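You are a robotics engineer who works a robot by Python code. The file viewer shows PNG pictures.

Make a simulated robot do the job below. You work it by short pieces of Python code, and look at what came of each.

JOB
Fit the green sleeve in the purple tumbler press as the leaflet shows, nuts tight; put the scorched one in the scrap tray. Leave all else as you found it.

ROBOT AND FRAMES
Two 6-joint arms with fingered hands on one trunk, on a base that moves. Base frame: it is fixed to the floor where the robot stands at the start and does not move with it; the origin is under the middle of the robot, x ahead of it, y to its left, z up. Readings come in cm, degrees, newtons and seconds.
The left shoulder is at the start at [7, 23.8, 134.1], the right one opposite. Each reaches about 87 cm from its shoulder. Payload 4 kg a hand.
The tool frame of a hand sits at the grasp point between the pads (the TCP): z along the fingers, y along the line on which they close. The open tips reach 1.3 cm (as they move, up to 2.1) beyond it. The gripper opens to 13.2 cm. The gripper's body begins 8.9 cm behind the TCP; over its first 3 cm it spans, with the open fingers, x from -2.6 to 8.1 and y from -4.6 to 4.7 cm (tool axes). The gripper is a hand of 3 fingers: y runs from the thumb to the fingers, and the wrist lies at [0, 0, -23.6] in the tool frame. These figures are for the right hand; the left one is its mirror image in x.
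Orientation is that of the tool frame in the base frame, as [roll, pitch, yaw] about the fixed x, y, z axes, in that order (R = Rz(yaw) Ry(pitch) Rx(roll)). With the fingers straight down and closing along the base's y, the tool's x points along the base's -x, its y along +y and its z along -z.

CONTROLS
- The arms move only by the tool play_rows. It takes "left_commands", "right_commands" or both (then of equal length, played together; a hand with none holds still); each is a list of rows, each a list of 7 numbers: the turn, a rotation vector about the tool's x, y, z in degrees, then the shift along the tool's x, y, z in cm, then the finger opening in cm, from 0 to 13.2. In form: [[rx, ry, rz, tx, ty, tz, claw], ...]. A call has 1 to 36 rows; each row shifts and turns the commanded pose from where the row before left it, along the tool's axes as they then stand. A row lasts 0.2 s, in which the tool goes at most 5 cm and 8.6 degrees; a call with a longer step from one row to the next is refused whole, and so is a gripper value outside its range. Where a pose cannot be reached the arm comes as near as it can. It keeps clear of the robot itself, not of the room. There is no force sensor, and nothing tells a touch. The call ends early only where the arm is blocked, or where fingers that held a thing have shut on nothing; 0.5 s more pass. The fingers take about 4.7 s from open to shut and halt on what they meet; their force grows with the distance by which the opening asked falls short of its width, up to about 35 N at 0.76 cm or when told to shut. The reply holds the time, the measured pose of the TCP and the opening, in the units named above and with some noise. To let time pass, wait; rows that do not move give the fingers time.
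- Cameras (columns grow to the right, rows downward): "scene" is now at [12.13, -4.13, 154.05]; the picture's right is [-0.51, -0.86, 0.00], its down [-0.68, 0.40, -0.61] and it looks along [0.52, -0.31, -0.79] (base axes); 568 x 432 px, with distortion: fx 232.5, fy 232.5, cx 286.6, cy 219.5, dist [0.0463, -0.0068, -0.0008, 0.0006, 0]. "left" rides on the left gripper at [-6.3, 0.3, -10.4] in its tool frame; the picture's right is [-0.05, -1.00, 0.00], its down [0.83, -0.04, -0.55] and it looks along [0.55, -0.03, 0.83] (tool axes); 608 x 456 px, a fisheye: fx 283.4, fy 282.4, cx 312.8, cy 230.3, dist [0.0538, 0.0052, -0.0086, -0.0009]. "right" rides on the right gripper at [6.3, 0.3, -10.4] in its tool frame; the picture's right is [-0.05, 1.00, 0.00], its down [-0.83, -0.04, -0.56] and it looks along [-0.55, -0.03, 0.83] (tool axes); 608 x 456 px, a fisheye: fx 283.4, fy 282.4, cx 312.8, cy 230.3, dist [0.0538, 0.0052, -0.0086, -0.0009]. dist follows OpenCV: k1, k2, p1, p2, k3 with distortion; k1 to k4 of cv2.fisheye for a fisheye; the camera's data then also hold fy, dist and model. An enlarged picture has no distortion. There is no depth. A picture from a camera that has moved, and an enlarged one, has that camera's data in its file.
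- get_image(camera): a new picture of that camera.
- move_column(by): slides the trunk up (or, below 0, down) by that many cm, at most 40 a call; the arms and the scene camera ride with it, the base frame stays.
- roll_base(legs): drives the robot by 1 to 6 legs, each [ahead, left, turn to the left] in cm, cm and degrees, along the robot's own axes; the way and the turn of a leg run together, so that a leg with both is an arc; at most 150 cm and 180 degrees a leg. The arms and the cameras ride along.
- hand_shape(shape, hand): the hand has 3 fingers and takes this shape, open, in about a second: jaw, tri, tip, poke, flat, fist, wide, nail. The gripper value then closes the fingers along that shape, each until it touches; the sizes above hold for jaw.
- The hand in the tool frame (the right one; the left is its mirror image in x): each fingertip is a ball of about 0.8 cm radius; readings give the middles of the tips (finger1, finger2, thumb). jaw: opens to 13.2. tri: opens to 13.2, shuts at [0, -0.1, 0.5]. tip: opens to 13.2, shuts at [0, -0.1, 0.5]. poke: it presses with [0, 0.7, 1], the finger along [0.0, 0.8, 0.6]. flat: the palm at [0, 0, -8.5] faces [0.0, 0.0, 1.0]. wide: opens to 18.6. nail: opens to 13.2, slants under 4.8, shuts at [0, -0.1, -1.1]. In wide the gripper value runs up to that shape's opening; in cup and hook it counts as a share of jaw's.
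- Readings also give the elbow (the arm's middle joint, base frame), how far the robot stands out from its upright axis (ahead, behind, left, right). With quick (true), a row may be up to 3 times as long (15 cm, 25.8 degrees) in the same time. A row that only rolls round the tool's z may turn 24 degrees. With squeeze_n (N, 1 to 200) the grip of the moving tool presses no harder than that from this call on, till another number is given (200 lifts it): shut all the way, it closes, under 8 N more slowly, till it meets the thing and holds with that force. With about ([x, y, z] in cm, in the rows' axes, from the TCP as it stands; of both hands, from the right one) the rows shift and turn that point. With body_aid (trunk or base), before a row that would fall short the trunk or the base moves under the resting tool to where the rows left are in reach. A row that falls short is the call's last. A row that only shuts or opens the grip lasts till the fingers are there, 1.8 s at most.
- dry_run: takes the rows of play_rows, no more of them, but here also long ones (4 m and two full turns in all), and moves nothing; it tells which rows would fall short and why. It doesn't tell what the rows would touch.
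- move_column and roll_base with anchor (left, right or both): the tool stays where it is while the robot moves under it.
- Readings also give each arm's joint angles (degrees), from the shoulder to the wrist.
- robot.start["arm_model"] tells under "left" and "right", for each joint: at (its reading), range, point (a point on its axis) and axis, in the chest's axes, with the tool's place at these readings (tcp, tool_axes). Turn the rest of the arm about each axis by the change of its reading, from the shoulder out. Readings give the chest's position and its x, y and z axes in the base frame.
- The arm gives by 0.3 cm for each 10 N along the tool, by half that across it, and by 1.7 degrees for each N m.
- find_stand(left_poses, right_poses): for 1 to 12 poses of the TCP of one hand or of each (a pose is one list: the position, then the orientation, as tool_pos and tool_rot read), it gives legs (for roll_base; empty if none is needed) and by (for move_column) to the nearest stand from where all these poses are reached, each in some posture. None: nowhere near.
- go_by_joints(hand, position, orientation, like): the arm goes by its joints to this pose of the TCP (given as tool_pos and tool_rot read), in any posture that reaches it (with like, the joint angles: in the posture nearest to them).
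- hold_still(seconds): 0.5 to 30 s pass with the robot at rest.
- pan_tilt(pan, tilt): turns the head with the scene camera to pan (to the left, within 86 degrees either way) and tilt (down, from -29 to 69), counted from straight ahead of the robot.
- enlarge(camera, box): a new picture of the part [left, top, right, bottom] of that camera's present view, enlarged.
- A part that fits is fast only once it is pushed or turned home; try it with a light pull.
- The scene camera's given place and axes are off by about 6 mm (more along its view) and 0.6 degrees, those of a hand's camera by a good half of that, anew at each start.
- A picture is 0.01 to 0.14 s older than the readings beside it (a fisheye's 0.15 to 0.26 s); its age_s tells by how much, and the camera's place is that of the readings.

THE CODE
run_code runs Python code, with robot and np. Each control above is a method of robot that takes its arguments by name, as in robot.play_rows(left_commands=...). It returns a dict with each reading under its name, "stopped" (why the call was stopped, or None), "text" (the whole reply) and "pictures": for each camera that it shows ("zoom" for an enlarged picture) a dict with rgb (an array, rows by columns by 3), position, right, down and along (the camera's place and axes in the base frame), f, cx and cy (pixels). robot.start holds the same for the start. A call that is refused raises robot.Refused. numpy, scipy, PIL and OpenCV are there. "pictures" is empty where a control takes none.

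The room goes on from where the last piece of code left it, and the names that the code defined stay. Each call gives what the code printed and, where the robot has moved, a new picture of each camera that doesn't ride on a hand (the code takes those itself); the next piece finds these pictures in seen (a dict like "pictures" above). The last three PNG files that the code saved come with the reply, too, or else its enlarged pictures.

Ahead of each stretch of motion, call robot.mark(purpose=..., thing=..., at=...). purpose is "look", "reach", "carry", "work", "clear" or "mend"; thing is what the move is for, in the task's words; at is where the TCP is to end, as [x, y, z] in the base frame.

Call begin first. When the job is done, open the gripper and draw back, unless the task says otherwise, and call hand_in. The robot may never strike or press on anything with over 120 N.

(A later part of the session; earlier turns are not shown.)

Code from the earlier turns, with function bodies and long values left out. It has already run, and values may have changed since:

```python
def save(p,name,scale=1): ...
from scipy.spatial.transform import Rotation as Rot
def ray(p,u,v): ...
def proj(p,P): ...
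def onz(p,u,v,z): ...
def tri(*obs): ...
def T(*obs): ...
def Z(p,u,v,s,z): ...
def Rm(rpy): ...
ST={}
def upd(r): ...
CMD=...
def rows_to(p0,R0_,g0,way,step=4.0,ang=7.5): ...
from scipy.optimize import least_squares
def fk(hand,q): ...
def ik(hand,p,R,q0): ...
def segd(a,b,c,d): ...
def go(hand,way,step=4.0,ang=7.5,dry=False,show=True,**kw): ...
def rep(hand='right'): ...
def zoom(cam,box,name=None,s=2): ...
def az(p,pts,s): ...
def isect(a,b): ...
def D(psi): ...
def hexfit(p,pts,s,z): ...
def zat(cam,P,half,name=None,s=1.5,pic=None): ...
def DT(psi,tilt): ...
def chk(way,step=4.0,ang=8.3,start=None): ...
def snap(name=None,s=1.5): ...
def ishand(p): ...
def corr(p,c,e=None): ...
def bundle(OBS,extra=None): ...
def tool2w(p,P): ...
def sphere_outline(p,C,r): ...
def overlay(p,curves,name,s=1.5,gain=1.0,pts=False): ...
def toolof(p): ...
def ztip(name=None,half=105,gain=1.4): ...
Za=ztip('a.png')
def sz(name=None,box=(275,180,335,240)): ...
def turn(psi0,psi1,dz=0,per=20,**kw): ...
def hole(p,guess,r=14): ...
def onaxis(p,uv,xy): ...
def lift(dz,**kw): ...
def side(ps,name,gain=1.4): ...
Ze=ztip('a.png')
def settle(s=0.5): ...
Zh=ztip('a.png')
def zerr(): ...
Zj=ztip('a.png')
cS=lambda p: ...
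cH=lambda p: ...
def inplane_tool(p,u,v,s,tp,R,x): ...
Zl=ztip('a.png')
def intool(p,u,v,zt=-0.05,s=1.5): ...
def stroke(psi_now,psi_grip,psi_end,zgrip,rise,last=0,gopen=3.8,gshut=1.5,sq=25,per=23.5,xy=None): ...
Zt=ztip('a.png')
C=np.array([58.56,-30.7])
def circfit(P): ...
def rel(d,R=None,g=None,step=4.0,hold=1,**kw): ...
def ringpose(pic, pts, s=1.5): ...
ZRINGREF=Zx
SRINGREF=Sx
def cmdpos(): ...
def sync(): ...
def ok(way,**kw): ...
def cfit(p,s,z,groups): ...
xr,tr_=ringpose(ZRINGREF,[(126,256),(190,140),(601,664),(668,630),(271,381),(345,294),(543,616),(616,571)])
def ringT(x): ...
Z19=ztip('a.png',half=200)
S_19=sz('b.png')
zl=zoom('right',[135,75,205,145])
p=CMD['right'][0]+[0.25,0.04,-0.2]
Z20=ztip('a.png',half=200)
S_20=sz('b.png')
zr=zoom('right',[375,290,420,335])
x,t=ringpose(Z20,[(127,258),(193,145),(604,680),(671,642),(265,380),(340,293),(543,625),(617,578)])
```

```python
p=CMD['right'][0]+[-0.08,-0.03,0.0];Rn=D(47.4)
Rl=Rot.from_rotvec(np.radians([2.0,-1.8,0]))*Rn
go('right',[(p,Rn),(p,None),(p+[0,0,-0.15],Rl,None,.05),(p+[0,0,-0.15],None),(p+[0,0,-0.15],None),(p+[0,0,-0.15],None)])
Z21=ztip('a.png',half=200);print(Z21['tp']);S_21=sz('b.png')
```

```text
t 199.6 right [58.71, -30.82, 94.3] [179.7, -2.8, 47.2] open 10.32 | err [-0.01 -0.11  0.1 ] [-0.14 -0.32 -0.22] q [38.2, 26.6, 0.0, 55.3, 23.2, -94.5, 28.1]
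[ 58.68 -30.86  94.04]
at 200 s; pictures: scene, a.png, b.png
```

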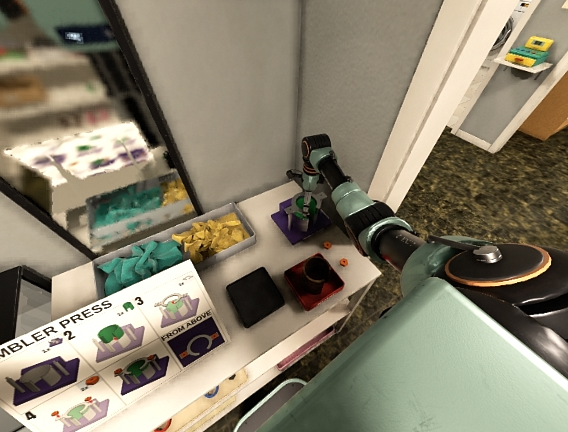

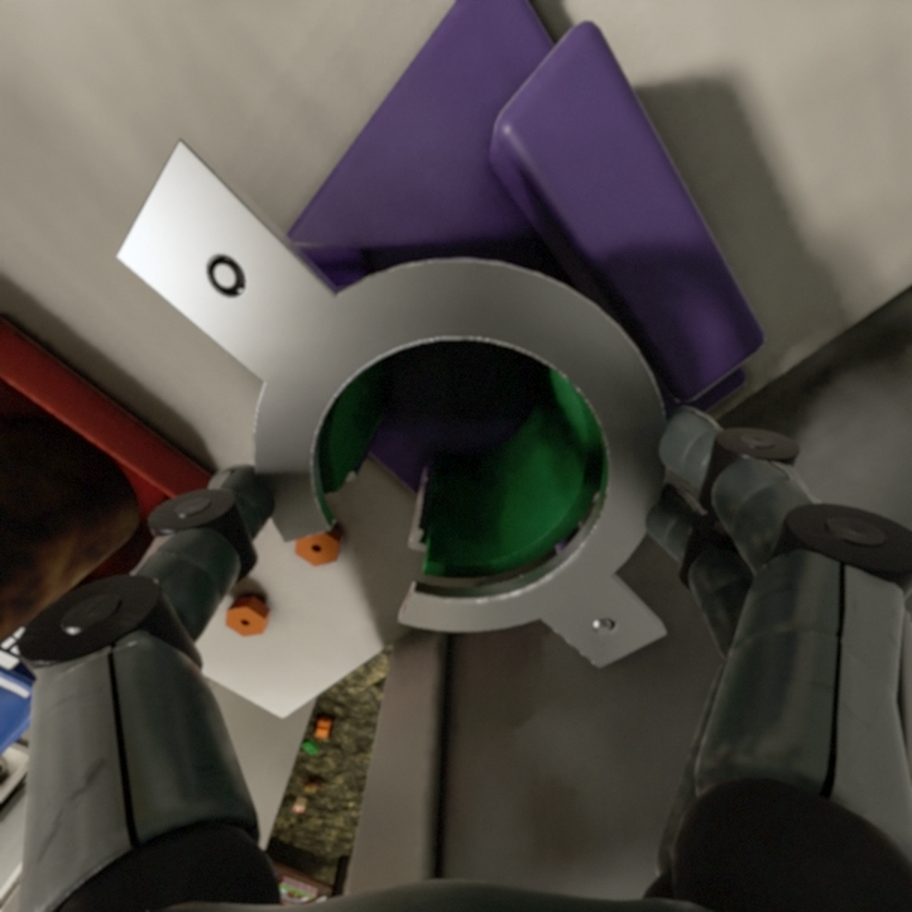

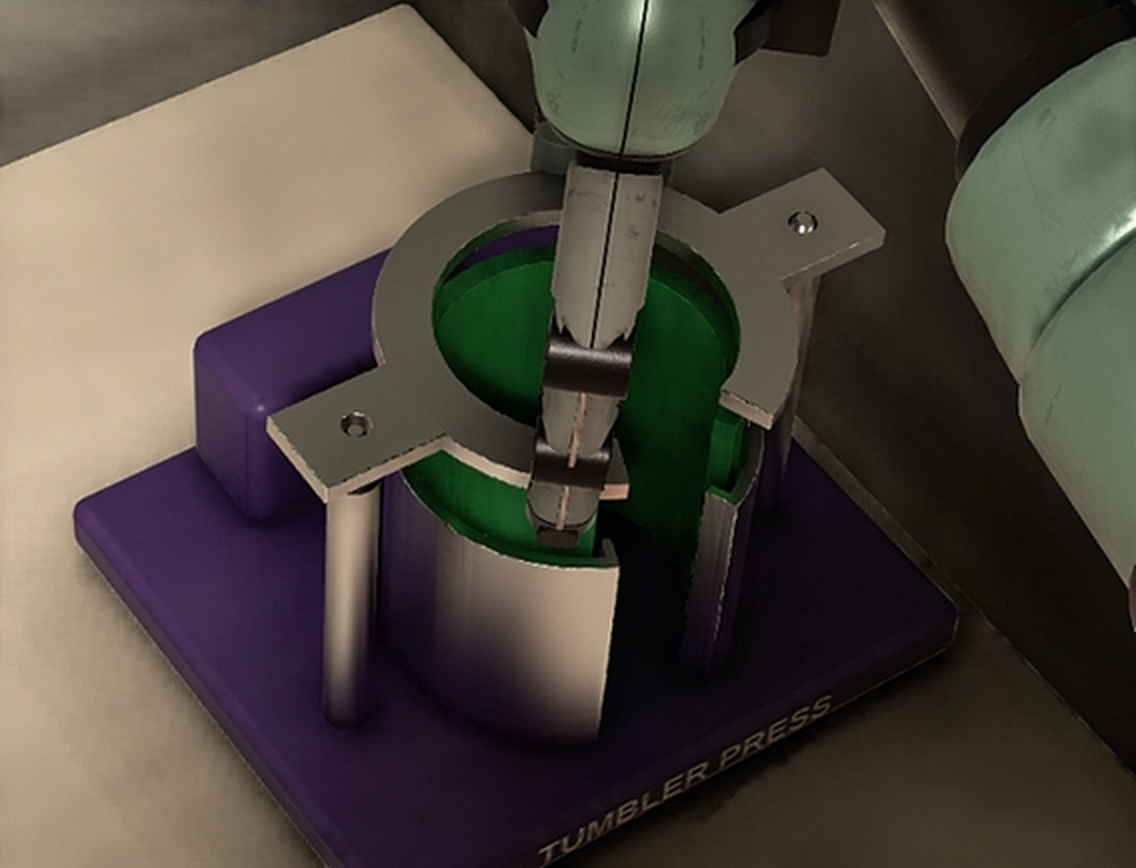

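```python
p=CMD['right'][0].copy();xy=p[:2]
go('right',[([*xy,93.7],Rn,None,.17),([*xy,92.9],None,None,.2),([*xy,92.9],None),([*xy,92.9],None)])
Z22=ztip('a.png',half=200);print(Z22['tp']);S_22=sz('b.png')
```

```text
t 201.5 right [58.68, -30.84, 93.07] [-179.9, -0.1, 47.3] open 10.32 | err [-0.04 -0.13  0.17] [ 0.14  0.01 -0.1 ] q [40.0, 24.9, 0.0, 50.9, 19.1, -93.4, 27.4]
[ 58.65 -30.78  92.96]
at 202 s; pictures: scene, a.png, b.png
```

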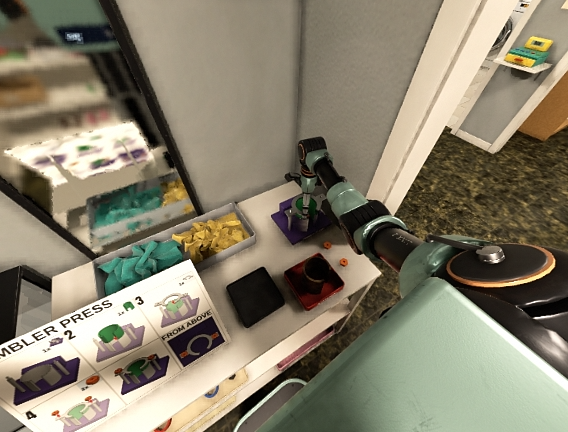

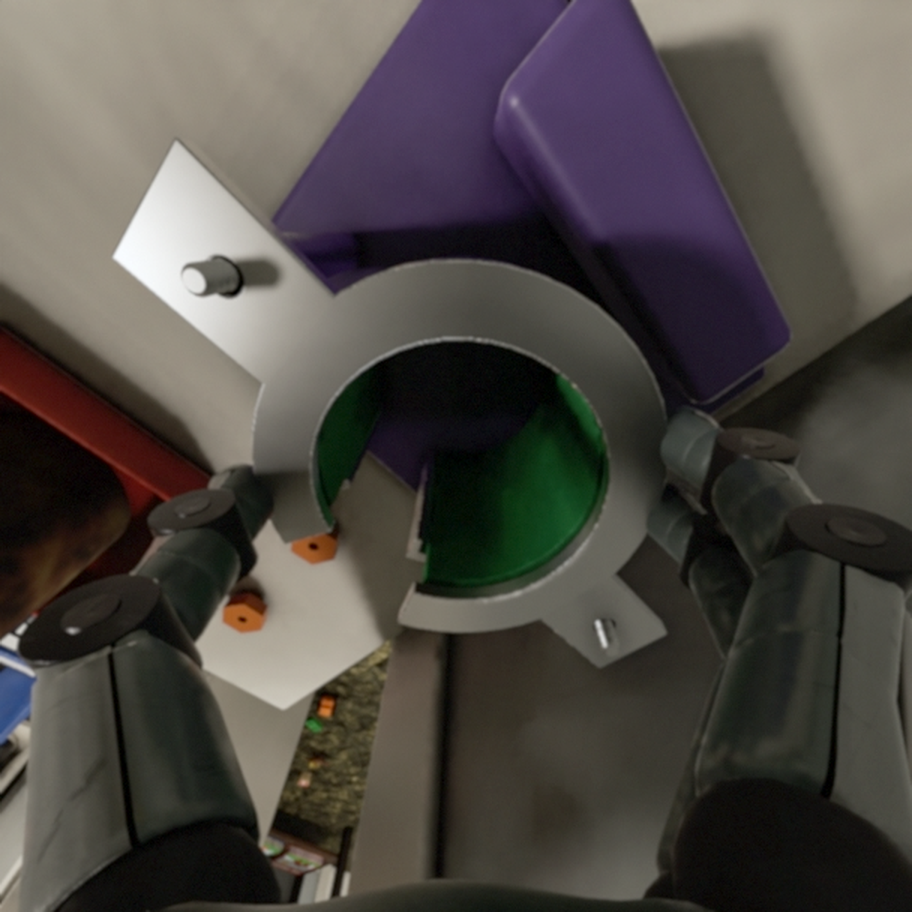

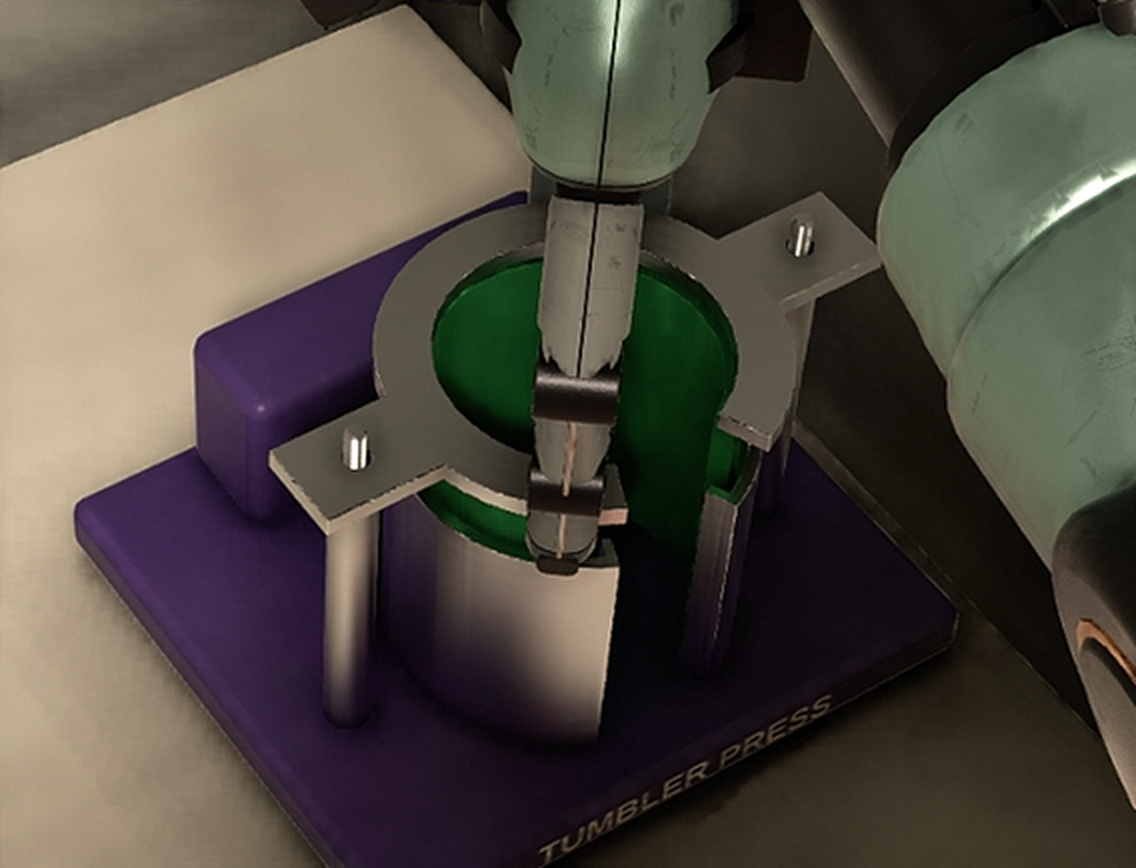

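```python
robot.mark(purpose='clear',thing='clamp ring',at=[*C,96.5])
p=CMD['right'][0].copy()
go('right',[(p+[0,0,.12],None),(p+[0,0,.12],None,11.8)])
assert ST['right_opening']>11.3
sync()
PL2=np.array([44.6,-31.42])
robot.mark(purpose='reach',thing='left nut',at=[*PL2,81.65])
way=[([p[0],p[1],96.6],None,None,1.3),([47,-31.3,96.2],D(100),8,1.7),([*PL2,90],D(133),5.8,1.8),([*PL2,84.2],D(150),4.0,1.5),([*PL2,83.4],None,None,.4)]+[([*PL2,83.4],None)]*3
ok(way);go('right',way,ang=8.3)
Z23=ztip('a.png');print(Z23['tp']);S_23=sz('b.png')
```

```text
t 202.9 right [58.6, -30.79, 92.91] [-179.9, -0.1, 47.3] open 11.79 | err [-0.12 -0.08 -0.11] [ 0.14  0.01 -0.1 ] q [39.9, 24.8, 0.0, 51.1, 19.0, -93.4, 27.4]
sync [-0.03 -0.1  -0.  ]
t 207.6 right [44.4, -31.37, 83.28] [-179.9, -0.2, 149.5] open 4.1 | err [-0.2   0.05 -0.12] [ 0.01  0.22 -0.5 ] q [7.3, 33.1, 0.0, 76.3, 32.9, -85.9, -66.9]
[ 44.51 -31.25  83.32]
at 208 s; pictures: scene, a.png, b.png
```

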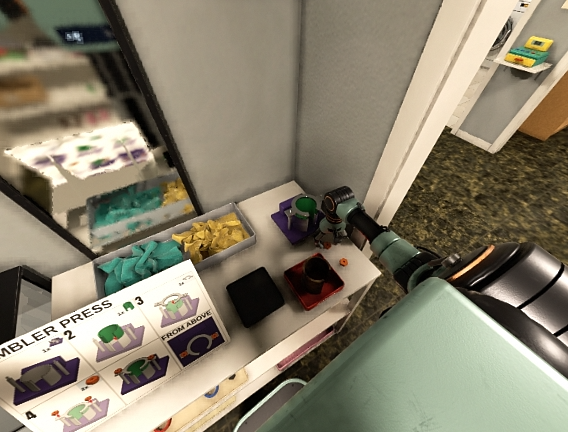

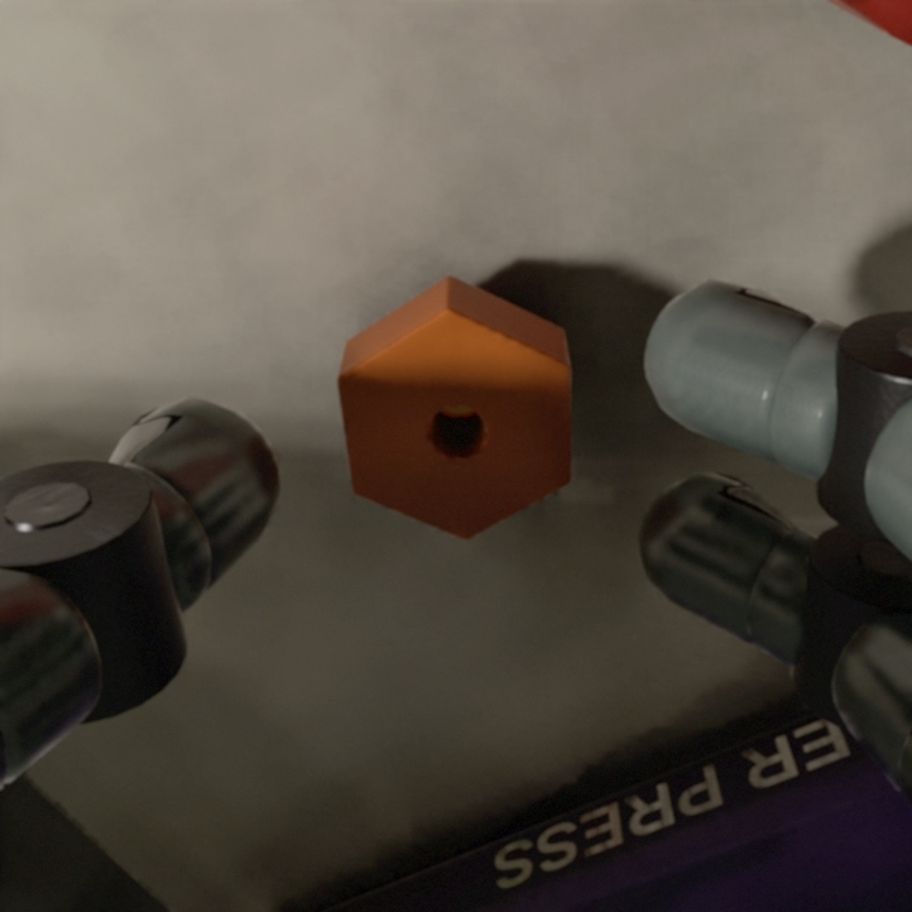

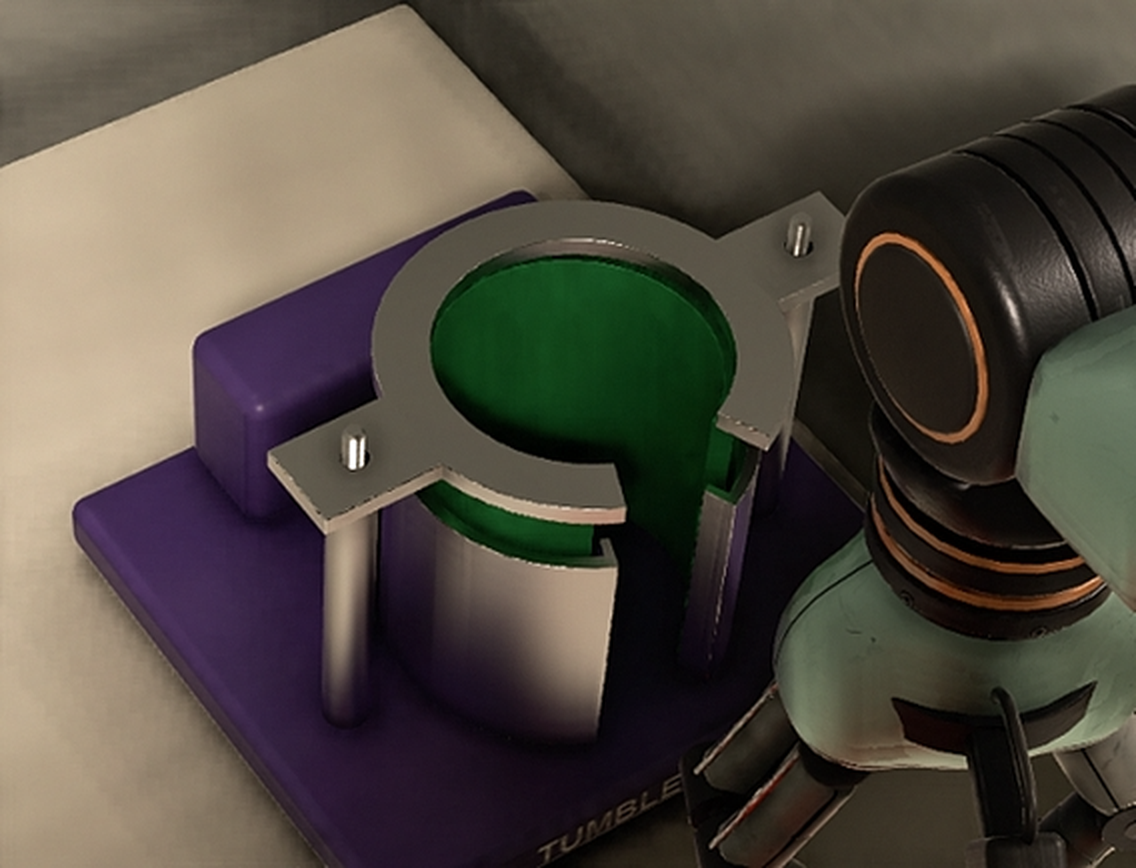

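```python
def nutpose(pic,pts,s=1.5,rad=1.6):
    # top-face corners, clockwise in the picture from the far one; upright nut; result in tool axes
    tp,R=toolof(pic);pc=cH(pic);idx=[i for i,q in enumerate(pts) if q is not None];uv=(np.array([pts[i] for i in idx],float)+.5)/s-.5
    def f(x):
        a=np.radians(x[3]+60*np.array(idx));M=np.c_[rad*np.cos(a),rad*np.sin(a),0*a]+x[:3];return (proj(pc,tp+R.apply(M))-uv).ravel()
    s_=least_squares(f,[0,0,0,0]);print('nut in tool',s_.x,'rms',np.sqrt(np.mean(s_.fun**2)).round(2));return s_.x
nutpose(Zt,[(465,359),(596,430),(589,549),(470,607),(345,553),(334,432)])
nutpose(Za,[(454,342),(582,404),(580,522),(466,583),(345,534),(332,412)])
x=nutpose(Z23,[(449,307),(571,367),(570,483),(468,540),(353,494),(338,378)])
v=intool(Z23,458,432,83.32-81.66);print(v)
d=CMD['right'][1].apply([v[0],v[1]-0.03,0]);print(d)
rel([d[0],d[1],-1.7],R=D(151),step=.57,hold=2)
rel([0,0,0],g=1.5,hold=1,squeeze_n=20)
Z24=ztip('a.png');print(Z24['tp'],ST['right_fingertips'])
```

```text
nut in tool [-0.1   0.06  0.05  1.7 ] rms 1.06
nut in tool [-0.12 -0.02  0.6   0.14] rms 0.83
nut in tool [-0.16 -0.05  1.61 -0.82] rms 0.64
[-0.18 -0.06  1.66]
[ 0.12 -0.17 -0.  ]
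t 209.1 right [44.56, -31.55, 81.67] [-179.7, 0.2, 151.0] open 4.1 | err [-0.16  0.04 -0.03] [-0.36 -0.03 -0.  ] q [8.2, 31.7, 0.0, 72.8, 31.3, -83.5, -69.9]
t 210.4 right [44.56, -31.57, 81.67] [-179.7, 0.2, 151.0] open 2.37 | err [-0.16  0.02 -0.03] [-0.36 -0.03 -0.  ] q [8.2, 31.7, 0.0, 72.8, 31.3, -83.4, -69.9]
[ 44.57 -31.41  81.62] [[1.18, 1.91, 0.5], [-1.25, 1.65, 0.4], [0.02, -1.74, 0.35]]
at 210 s; pictures: scene, a.png
```

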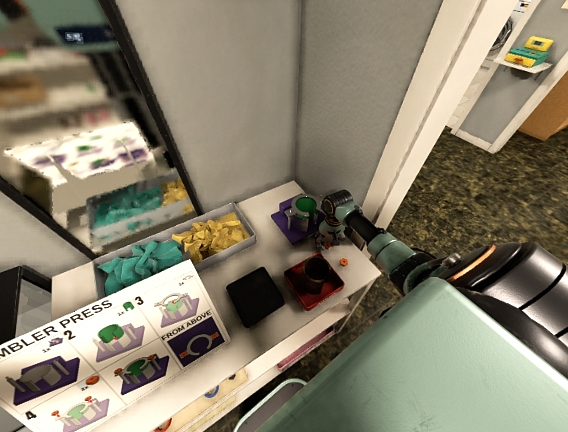

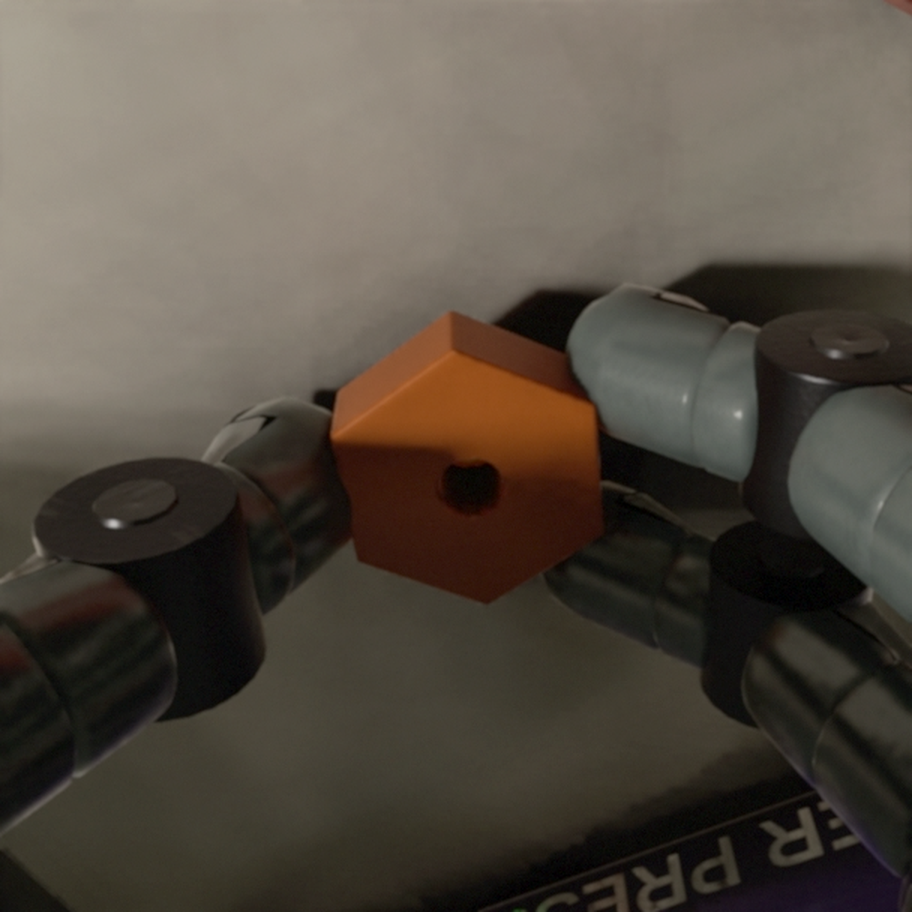

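```python
SL=np.array([58.93,-23.49]);SR=np.array([58.38,-37.96])
robot.mark(purpose='carry',thing='left nut',at=[*SL,95.1])
p=CMD['right'][0].copy()
way=[(p+[0,0,1.6],None,None,.8),([46,-30,93],D(155),None,3),([51,-27,97.6],D(160),None,2.6),([*SL,97.4],D(165),None,2),([*SL,96.45],None,None,.35)]+[([*SL,96.45],None)]*3
ok(way);go('right',way)
Z25=ztip('a.png');print(Z25['tp'],ST['right_fingertips']);S_25=zat('scene',[*SL,95],14,'b.png',s=2)
```

```text
t 214.7 right [58.86, -23.52, 96.4] [-179.9, 0.1, 164.8] open 2.28 | err [-0.07 -0.03 -0.05] [-0.12 -0.07 -0.2 ] q [36.5, 18.9, 0.0, 66.3, 15.4, -103.6, -82.5]
[ 58.91 -23.41  96.41] [[1.18, 1.91, 0.5], [-1.25, 1.65, 0.4], [0.02, -1.74, 0.35]]
at 215 s; pictures: scene, a.png, b.png
```

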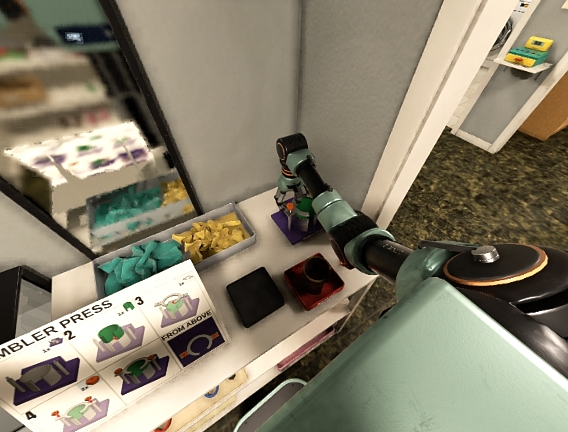

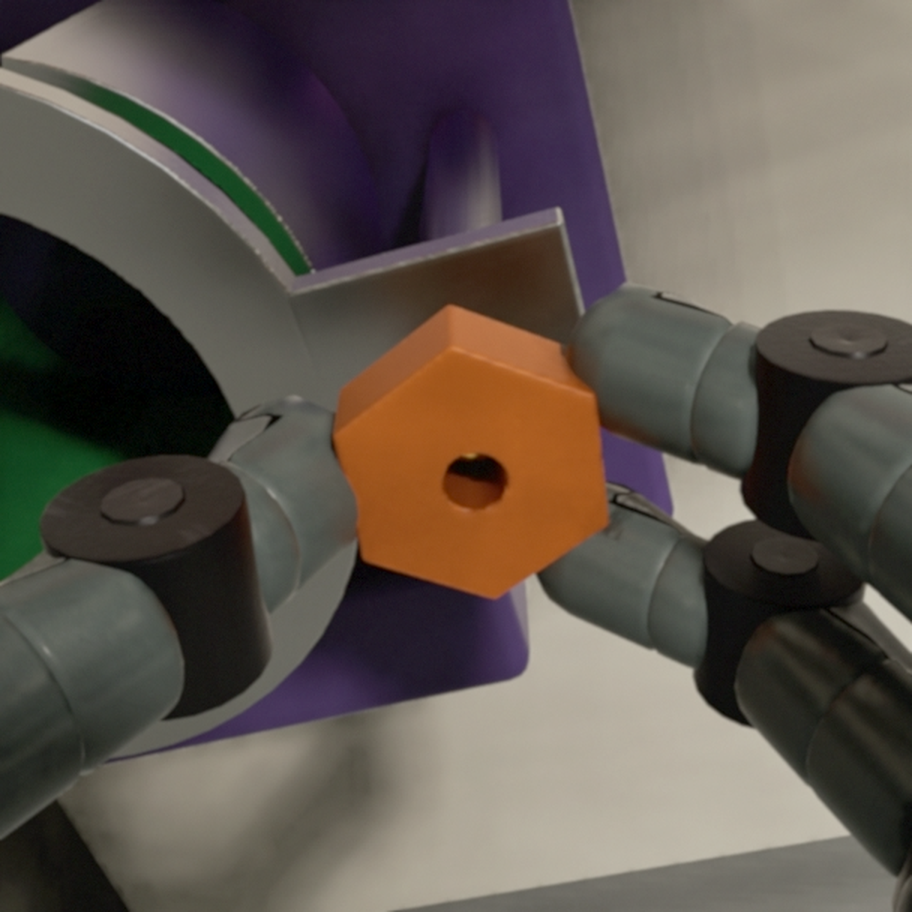

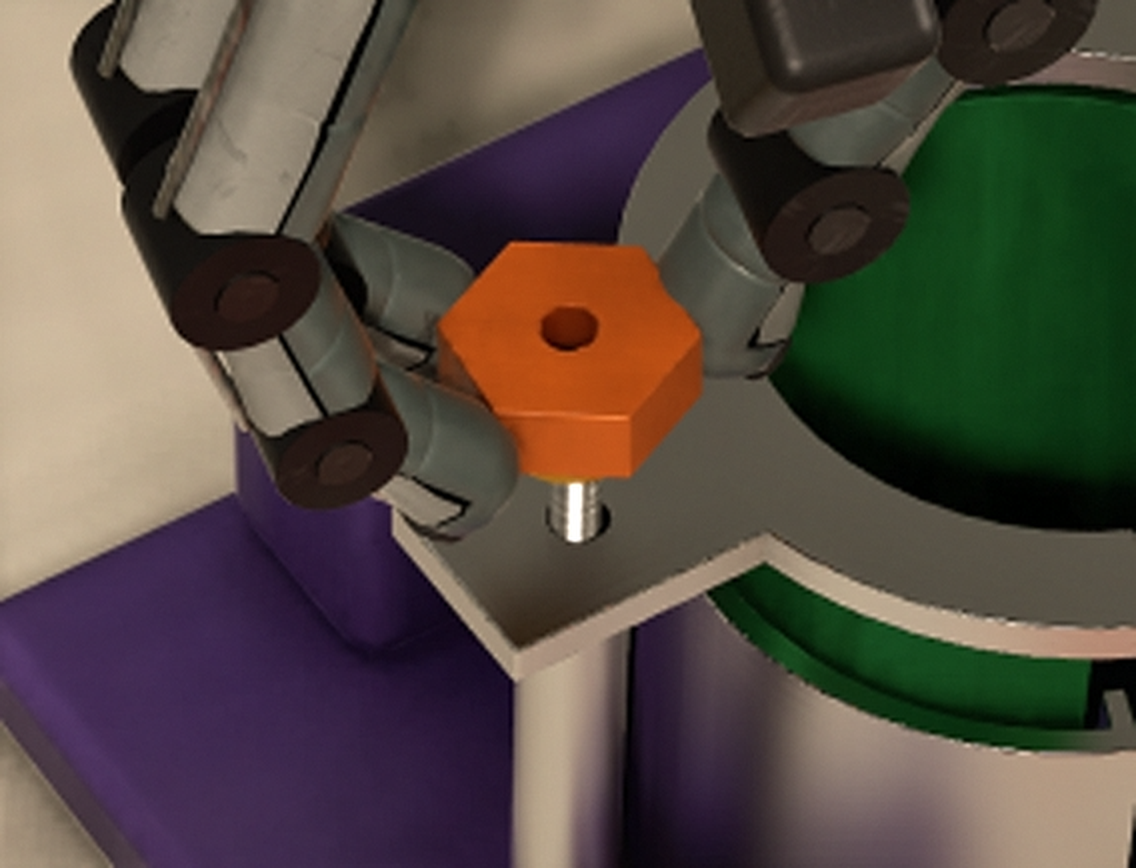

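```python
def nut6(pic,top,bot,holeuv,spic=None,stop=None,sbot=None,shole=None,rad=1.6,hh=1.1):
    tp,R=toolof(pic);pc=cH(pic)
    def model(x):
        a=np.radians(x[5]+60*np.arange(6));M=np.c_[rad*np.cos(a),rad*np.sin(a),0*a];Rn=Rot.from_rotvec(np.radians([x[3],x[4],0]))
        W=lambda P:tp+R.apply(Rn.apply(P)+x[:3]);return W(M),W(M+[0,0,x[6]]),W(np.zeros((1,3))),W(np.array([[0,0,1.8]]))
    def res(p,s,P,pts):
        idx=[i for i,q in enumerate(pts) if q is not None]
        return (proj(p,P[idx])-((np.array([pts[i] for i in idx],float)+.5)/s-.5)).ravel() if idx else np.zeros(0)
    def f(x):
        t_,b_,h_,_=model(x);r=[res(pc,1.5,t_,top),res(pc,1.5,b_,bot),res(pc,1.5,h_,[holeuv]),[(x[6]-hh)*10]]
        return np.concatenate(r)
    s_=least_squares(f,[0,0,0,0,0,0,hh]);t_,b_,h_,e_=model(s_.x)
    print('nut in tool',s_.x,'rms',np.sqrt(np.mean(s_.fun**2)).round(2),'top',h_[0],'bottom',e_[0]);return s_.x,h_[0],e_[0]
nut6(Zt,[(465,359),(596,430),(589,549),(470,607),(345,553),(334,432)],[(464,317),(587,380),None,None,None,(343,383)],(466,491))
nut6(Zl,[(455,342),(589,404),(595,523),(480,592),(352,545),(331,423)],[(452,302),(583,357),None,None,None,(339,377)],(466,476))
xn,top,bot=nut6(Z25,[(453,349),(595,393),(609,524),(498,600),(363,563),(334,437)],[(448,304),None,None,None,None,(340,389)],(476,482))
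print('tri',T((cH(Z25),476,482,1.5),(cS(S_25),569.5,328,2)))
print('stud scene',Z(cS(S_25),575,523,2,93.05),'ring hole',Z(cS(S_25),578,520,2,93.05))
print('ear corner',T((cH(Z25),563,222,1.5),(cS(S_25),516,652,2)),'root',T((cH(Z25),292,294,1.5),(cS(S_25),765,533,2)))
a=Z(cH(Z25),563,222,1.5,93.05);b=Z(cH(Z25),292,294,1.5,93.05);print(a,b,Z(cS(S_25),516,652,2,93.05),Z(cS(S_25),765,533,2,93.05))
for z in (96.5,96.7,96.9): print(Z(cS(S_25),569.5,328,2,z),Z(cH(Z25),476,482,1.5,z))
```

```text
nut in tool [-0.05  0.07 -0.03  0.54  2.03  1.87  1.08] rms 0.65 top [ 35.57 -31.6   81.59] bottom [ 35.55 -31.54  79.79]
nut in tool [ 0.09  0.08  0.1   0.99  1.68 -2.4   1.06] rms 0.84 top [ 44.54 -31.37  81.71] bottom [ 44.51 -31.33  79.91]
nut in tool [ 0.13  0.18 -0.11  3.28 -0.57 -6.24  1.18] rms 0.78 top [ 58.83 -23.21  96.51] bottom [ 58.82 -23.32  94.71]
tri (array([ 58.64, -23.13,  96.88]), [0.01, 0.01])
stud scene [ 58.86 -23.46  93.05] ring hole [ 58.88 -23.52  93.05]
ear corner (array([ 57.47, -21.63,  93.2 ]), [0.02, 0.02]) root (array([ 57.31, -25.19,  93.21]), [0.03, 0.03])
[ 57.5  -21.65  93.05] [ 57.34 -25.26  93.05] [ 57.59 -21.7   93.05] [ 57.44 -25.26  93.05]
[ 58.93 -23.34  96.5 ] [ 58.84 -23.21  96.5 ]
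[ 58.79 -23.23  96.7 ] [ 58.72 -23.17  96.7 ]
[ 58.64 -23.12  96.9 ] [ 58.61 -23.13  96.9 ]
at 215 s; pictures: none, as the robot has not moved
```

```python
p=CMD['right'][0]+[-0.03,-0.14,-0.2]
go('right',[(p,None),(p,None),([p[0],p[1],95.35],None,None,.18)]+[([p[0],p[1],95.35],None)]*3)
Z26=ztip('a.png');print(Z26['tp'],ST['right_fingertips']);S_26=zat('scene',[*SL,95],14,'b.png',s=2)
```

```text
t 216.8 right [58.78, -23.6, 95.56] [-179.9, 0.2, 164.8] open 2.29 | err [-0.12  0.03  0.21] [-0.15 -0.17 -0.2 ] q [36.2, 18.8, 0.0, 65.1, 15.3, -102.0, -82.8]
[ 58.81 -23.62  95.48] [[1.18, 1.91, 0.5], [-1.2, 1.53, 0.47], [0.02, -1.74, 0.35]]
at 217 s; pictures: scene, a.png, b.png
```

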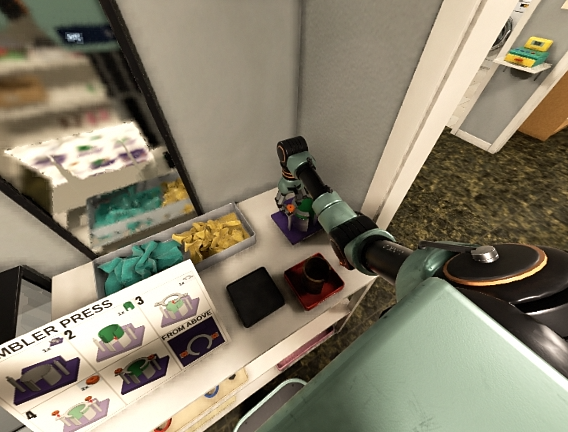

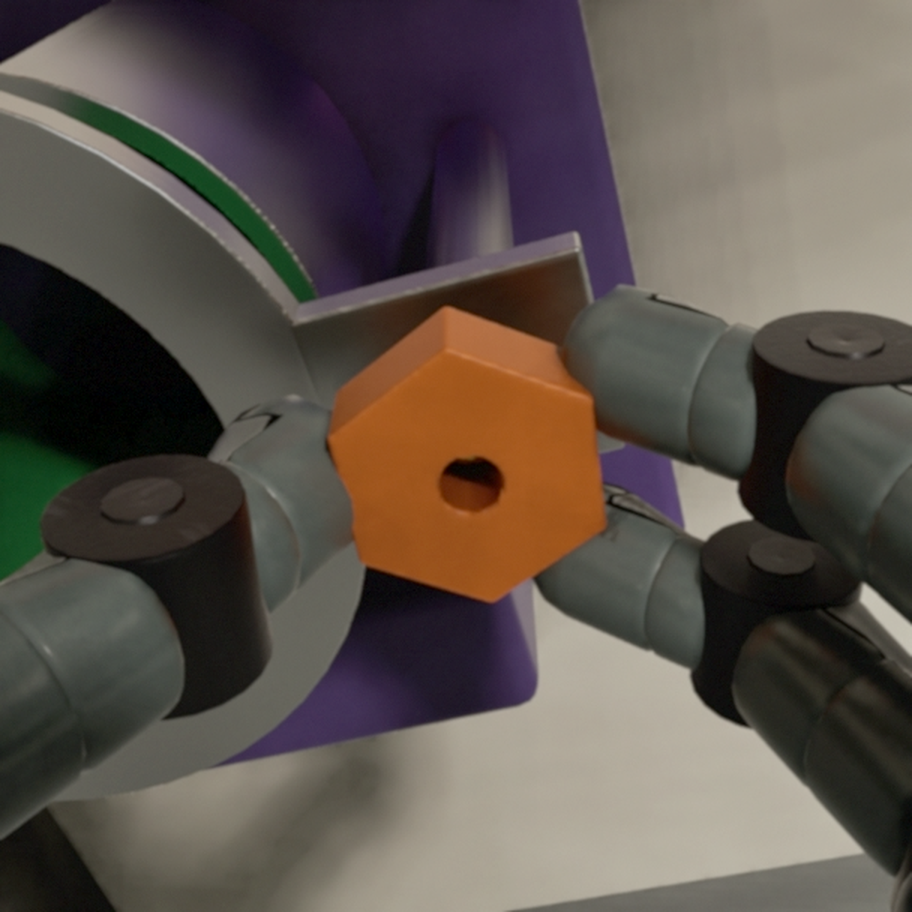

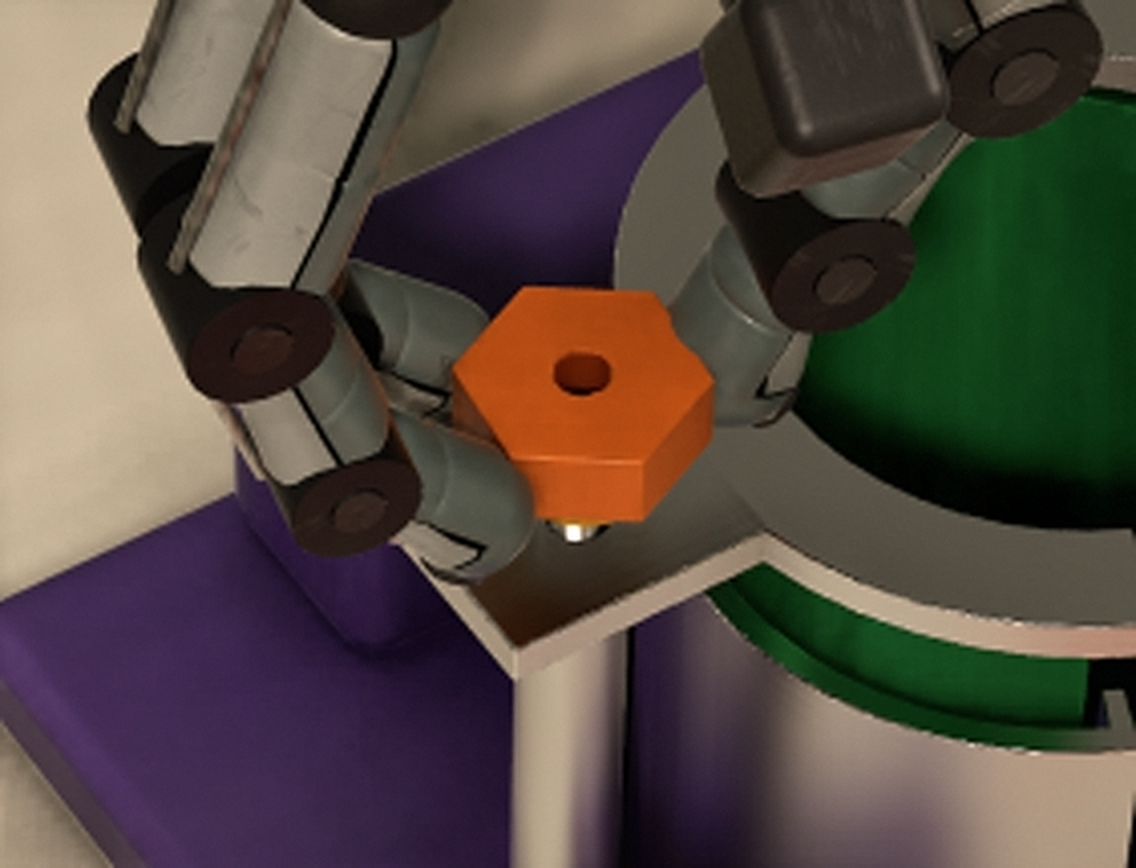

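```python
print('stud scene',Z(cS(S_26),573,523,2,93.05))
for z in (95.5,95.7,95.9): print(Z(cS(S_26),582,373,2,z),Z(cH(Z26),471,485,1.5,z))
print(Z(cH(Z26),581,249,1.5,93.05),Z(cH(Z26),294,323,1.5,93.05),Z(cS(S_26),515,652,2,93.05),Z(cS(S_26),762,533,2,93.05))
xn,top,bot=nut6(Z26,[(447,350),(590,396),(607,525),(495,603),(360,566),(328,440)],[(444,305),None,None,None,None,(335,392)],(471,485))
```

```text
stud scene [ 58.86 -23.45  93.05]
[ 58.99 -23.61  95.5 ] [ 58.8  -23.49  95.5 ]
[ 58.84 -23.5   95.7 ] [ 58.68 -23.45  95.7 ]
[ 58.69 -23.39  95.9 ] [ 58.57 -23.41  95.9 ]
[ 57.48 -21.71  93.05] [ 57.32 -25.33  93.05] [ 57.58 -21.69  93.05] [ 57.44 -25.23  93.05]
nut in tool [ 0.15  0.13 -0.19  2.74 -0.39 -6.78  1.17] rms 0.61 top [ 58.7  -23.45  95.67] bottom [ 58.69 -23.54  93.87]
at 217 s; pictures: none, as the robot has not moved
```

```python
rel([0,0,-0.35],step=.12,hold=3)
Z27=ztip('a.png');print(Z27['tp'],ST['right_fingertips']);S_27=zat('scene',[*SL,95],14,'b.png',s=2)
```

```text
t 218.1 right [58.72, -23.69, 95.43] [-179.8, 0.2, 164.8] open 2.3 | err [-0.18 -0.06  0.43] [-0.25 -0.14 -0.2 ] q [36.5, 18.7, 0.0, 64.4, 15.2, -101.6, -83.0]
[ 58.85 -23.65  95.44] [[1.18, 1.91, 0.5], [-1.19, 1.53, 0.35], [0.02, -1.74, 0.35]]
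at 218 s; pictures: scene, a.png, b.png
```

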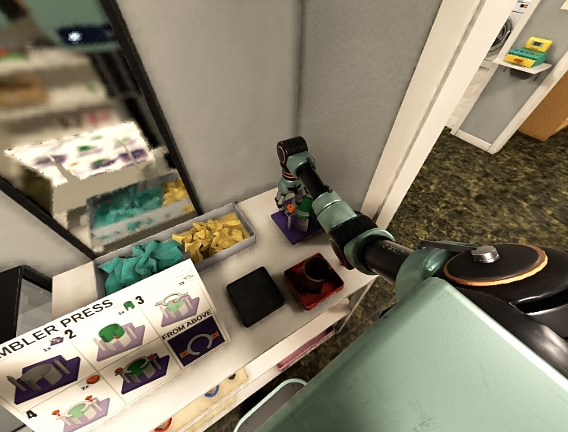

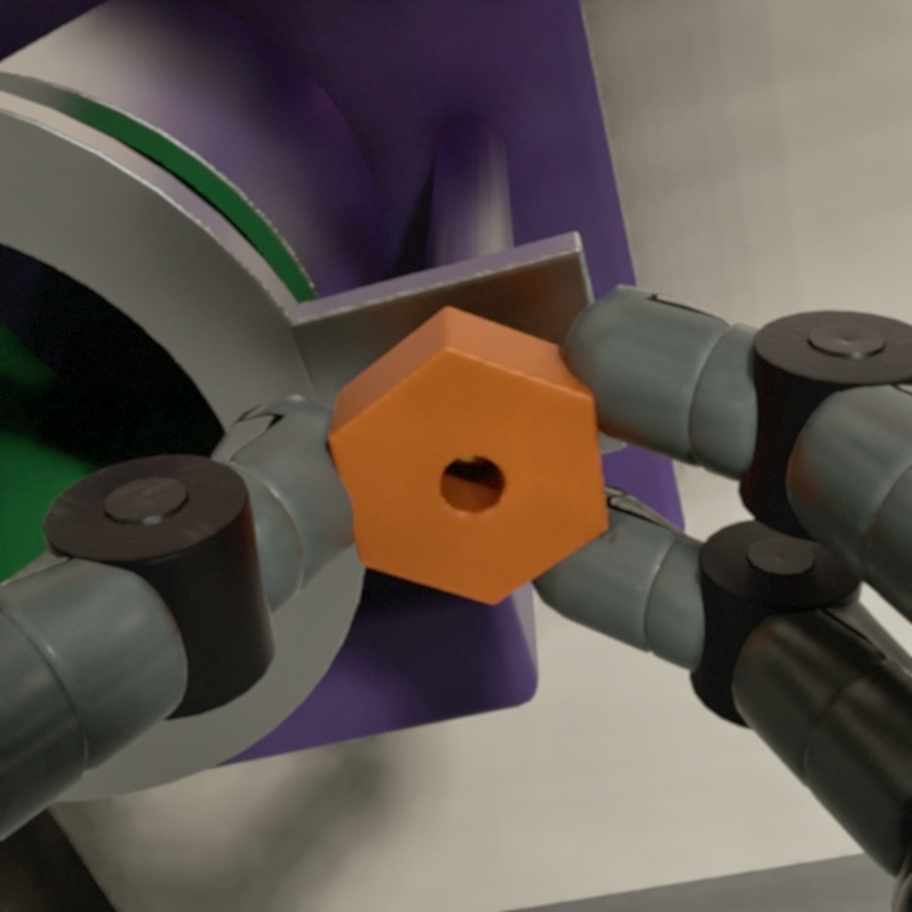

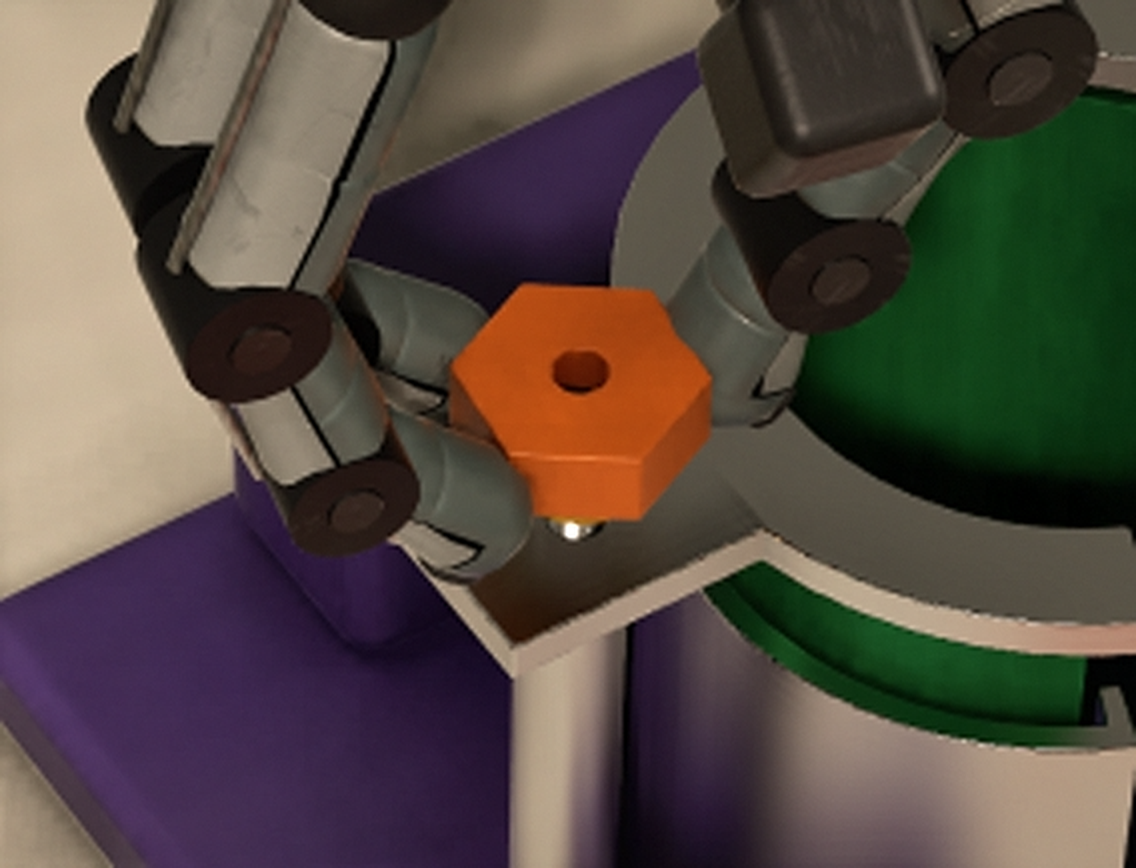

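```python
def nutheight(pic,holeuv,cornersuv,model):
    pc=cH(pic);P=np.array([Z(pc,u,v,1.5,93.05)[:2] for u,v in cornersuv]);M=np.array(model,float)
    if len(P)>1:
        a=np.arctan2(*(P[1]-P[0])[::-1])-np.arctan2(*(M[1]-M[0])[::-1])
    Rr=np.array([[np.cos(a),-np.sin(a)],[np.sin(a),np.cos(a)]]);c=(P-M@Rr.T).mean(0)
    o,d=ray(pc,(holeuv[0]+.5)/1.5-.5,(holeuv[1]+.5)/1.5-.5);t=((c-o[:2])@d[:2])/(d[:2]@d[:2]);X=o+t*d
    return X[2].round(2),(X[:2]-c).round(2),np.degrees(a).round(1),np.linalg.norm(P[1]-P[0]).round(2)
rootsL=[[-1.4,-1.81],[1.4,-1.81]]
print('0',nutheight(Za,(460,471),[(631,326),(424,217)],rootsL))
print('305',nutheight(Ze,(461,490),[(499,230),(287,336)],rootsL))
print('905',nutheight(Zh,(468,477),[(506,211),(294,319)],rootsL))
print('1500 lifted',nutheight(Zj,(469,484),[(465,197),(286,333)],rootsL))
print('now',nutheight(Z27,(472,485),[(294,323),(581,249)],[[-1.4,-1.81],[-1.4,1.82]]))
```

```text
0 (np.float64(94.78), array([-0.06, -0.02]), np.float64(-2.9), np.float64(2.72))
305 (np.float64(94.95), array([ 0.01, -0.  ]), np.float64(-2.7), np.float64(2.79))
905 (np.float64(95.09), array([ 0.01, -0.  ]), np.float64(-2.7), np.float64(2.79))
1500 lifted (np.float64(95.69), array([-0.06,  0.04]), np.float64(7.4), np.float64(2.78))
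now (np.float64(95.43), array([0.04, 0.1 ]), np.float64(-2.7), np.float64(3.6))
at 218 s; pictures: none, as the robot has not moved
```

```python
def turnab(psi0,psi1,ab,dz=0,per=20,hold=0,**kw):
    p,R,g=CMD['right'];n=int(np.ceil(abs(psi1-psi0)/per-1e-6));ab=np.array([ab[0],ab[1],0.])
    rows=[[0,0,-(psi1-psi0)/n,0,0,-dz/n,g]]*n+[[0,0,0,0,0,0,g]]*hold
    r=upd(robot.play_rows(right_commands=rows,about=[float(x) for x in ab],**kw))
    if r['stopped']: print('STOPPED',r['text'])
    AX=p+R.apply(ab);CMD['right']=[AX-D(psi1).apply(ab)+[0,0,dz],D(psi1),g];rep()
sync()
robot.mark(purpose='work',thing='left nut',at=[*SL,94.7])
turnab(165,246,[0.1,0.12],dz=0.1,per=14,hold=2)
Z28=ztip('a.png');print(Z28['tp'],ST['right_fingertips']);S_28=zat('scene',[*SL,95],14,'b.png',s=2)
```

```text
sync [-0.04 -0.05 -0.07]
t 220.0 right [59.29, -22.93, 94.96] [-179.9, 0.1, -114.2] open 1.97 | err [ 0.35  0.57 -0.07] [ 0.05 -0.13 -0.2 ] q [36.3, 18.1, 0.0, 64.2, 15.1, -101.2, -163.5]
[ 59.13 -22.93  94.88] [[1.15, 1.95, 0.51], [-1.2, 1.04, 0.39], [0.04, -1.67, 0.3]]
at 220 s; pictures: scene, a.png, b.png
```

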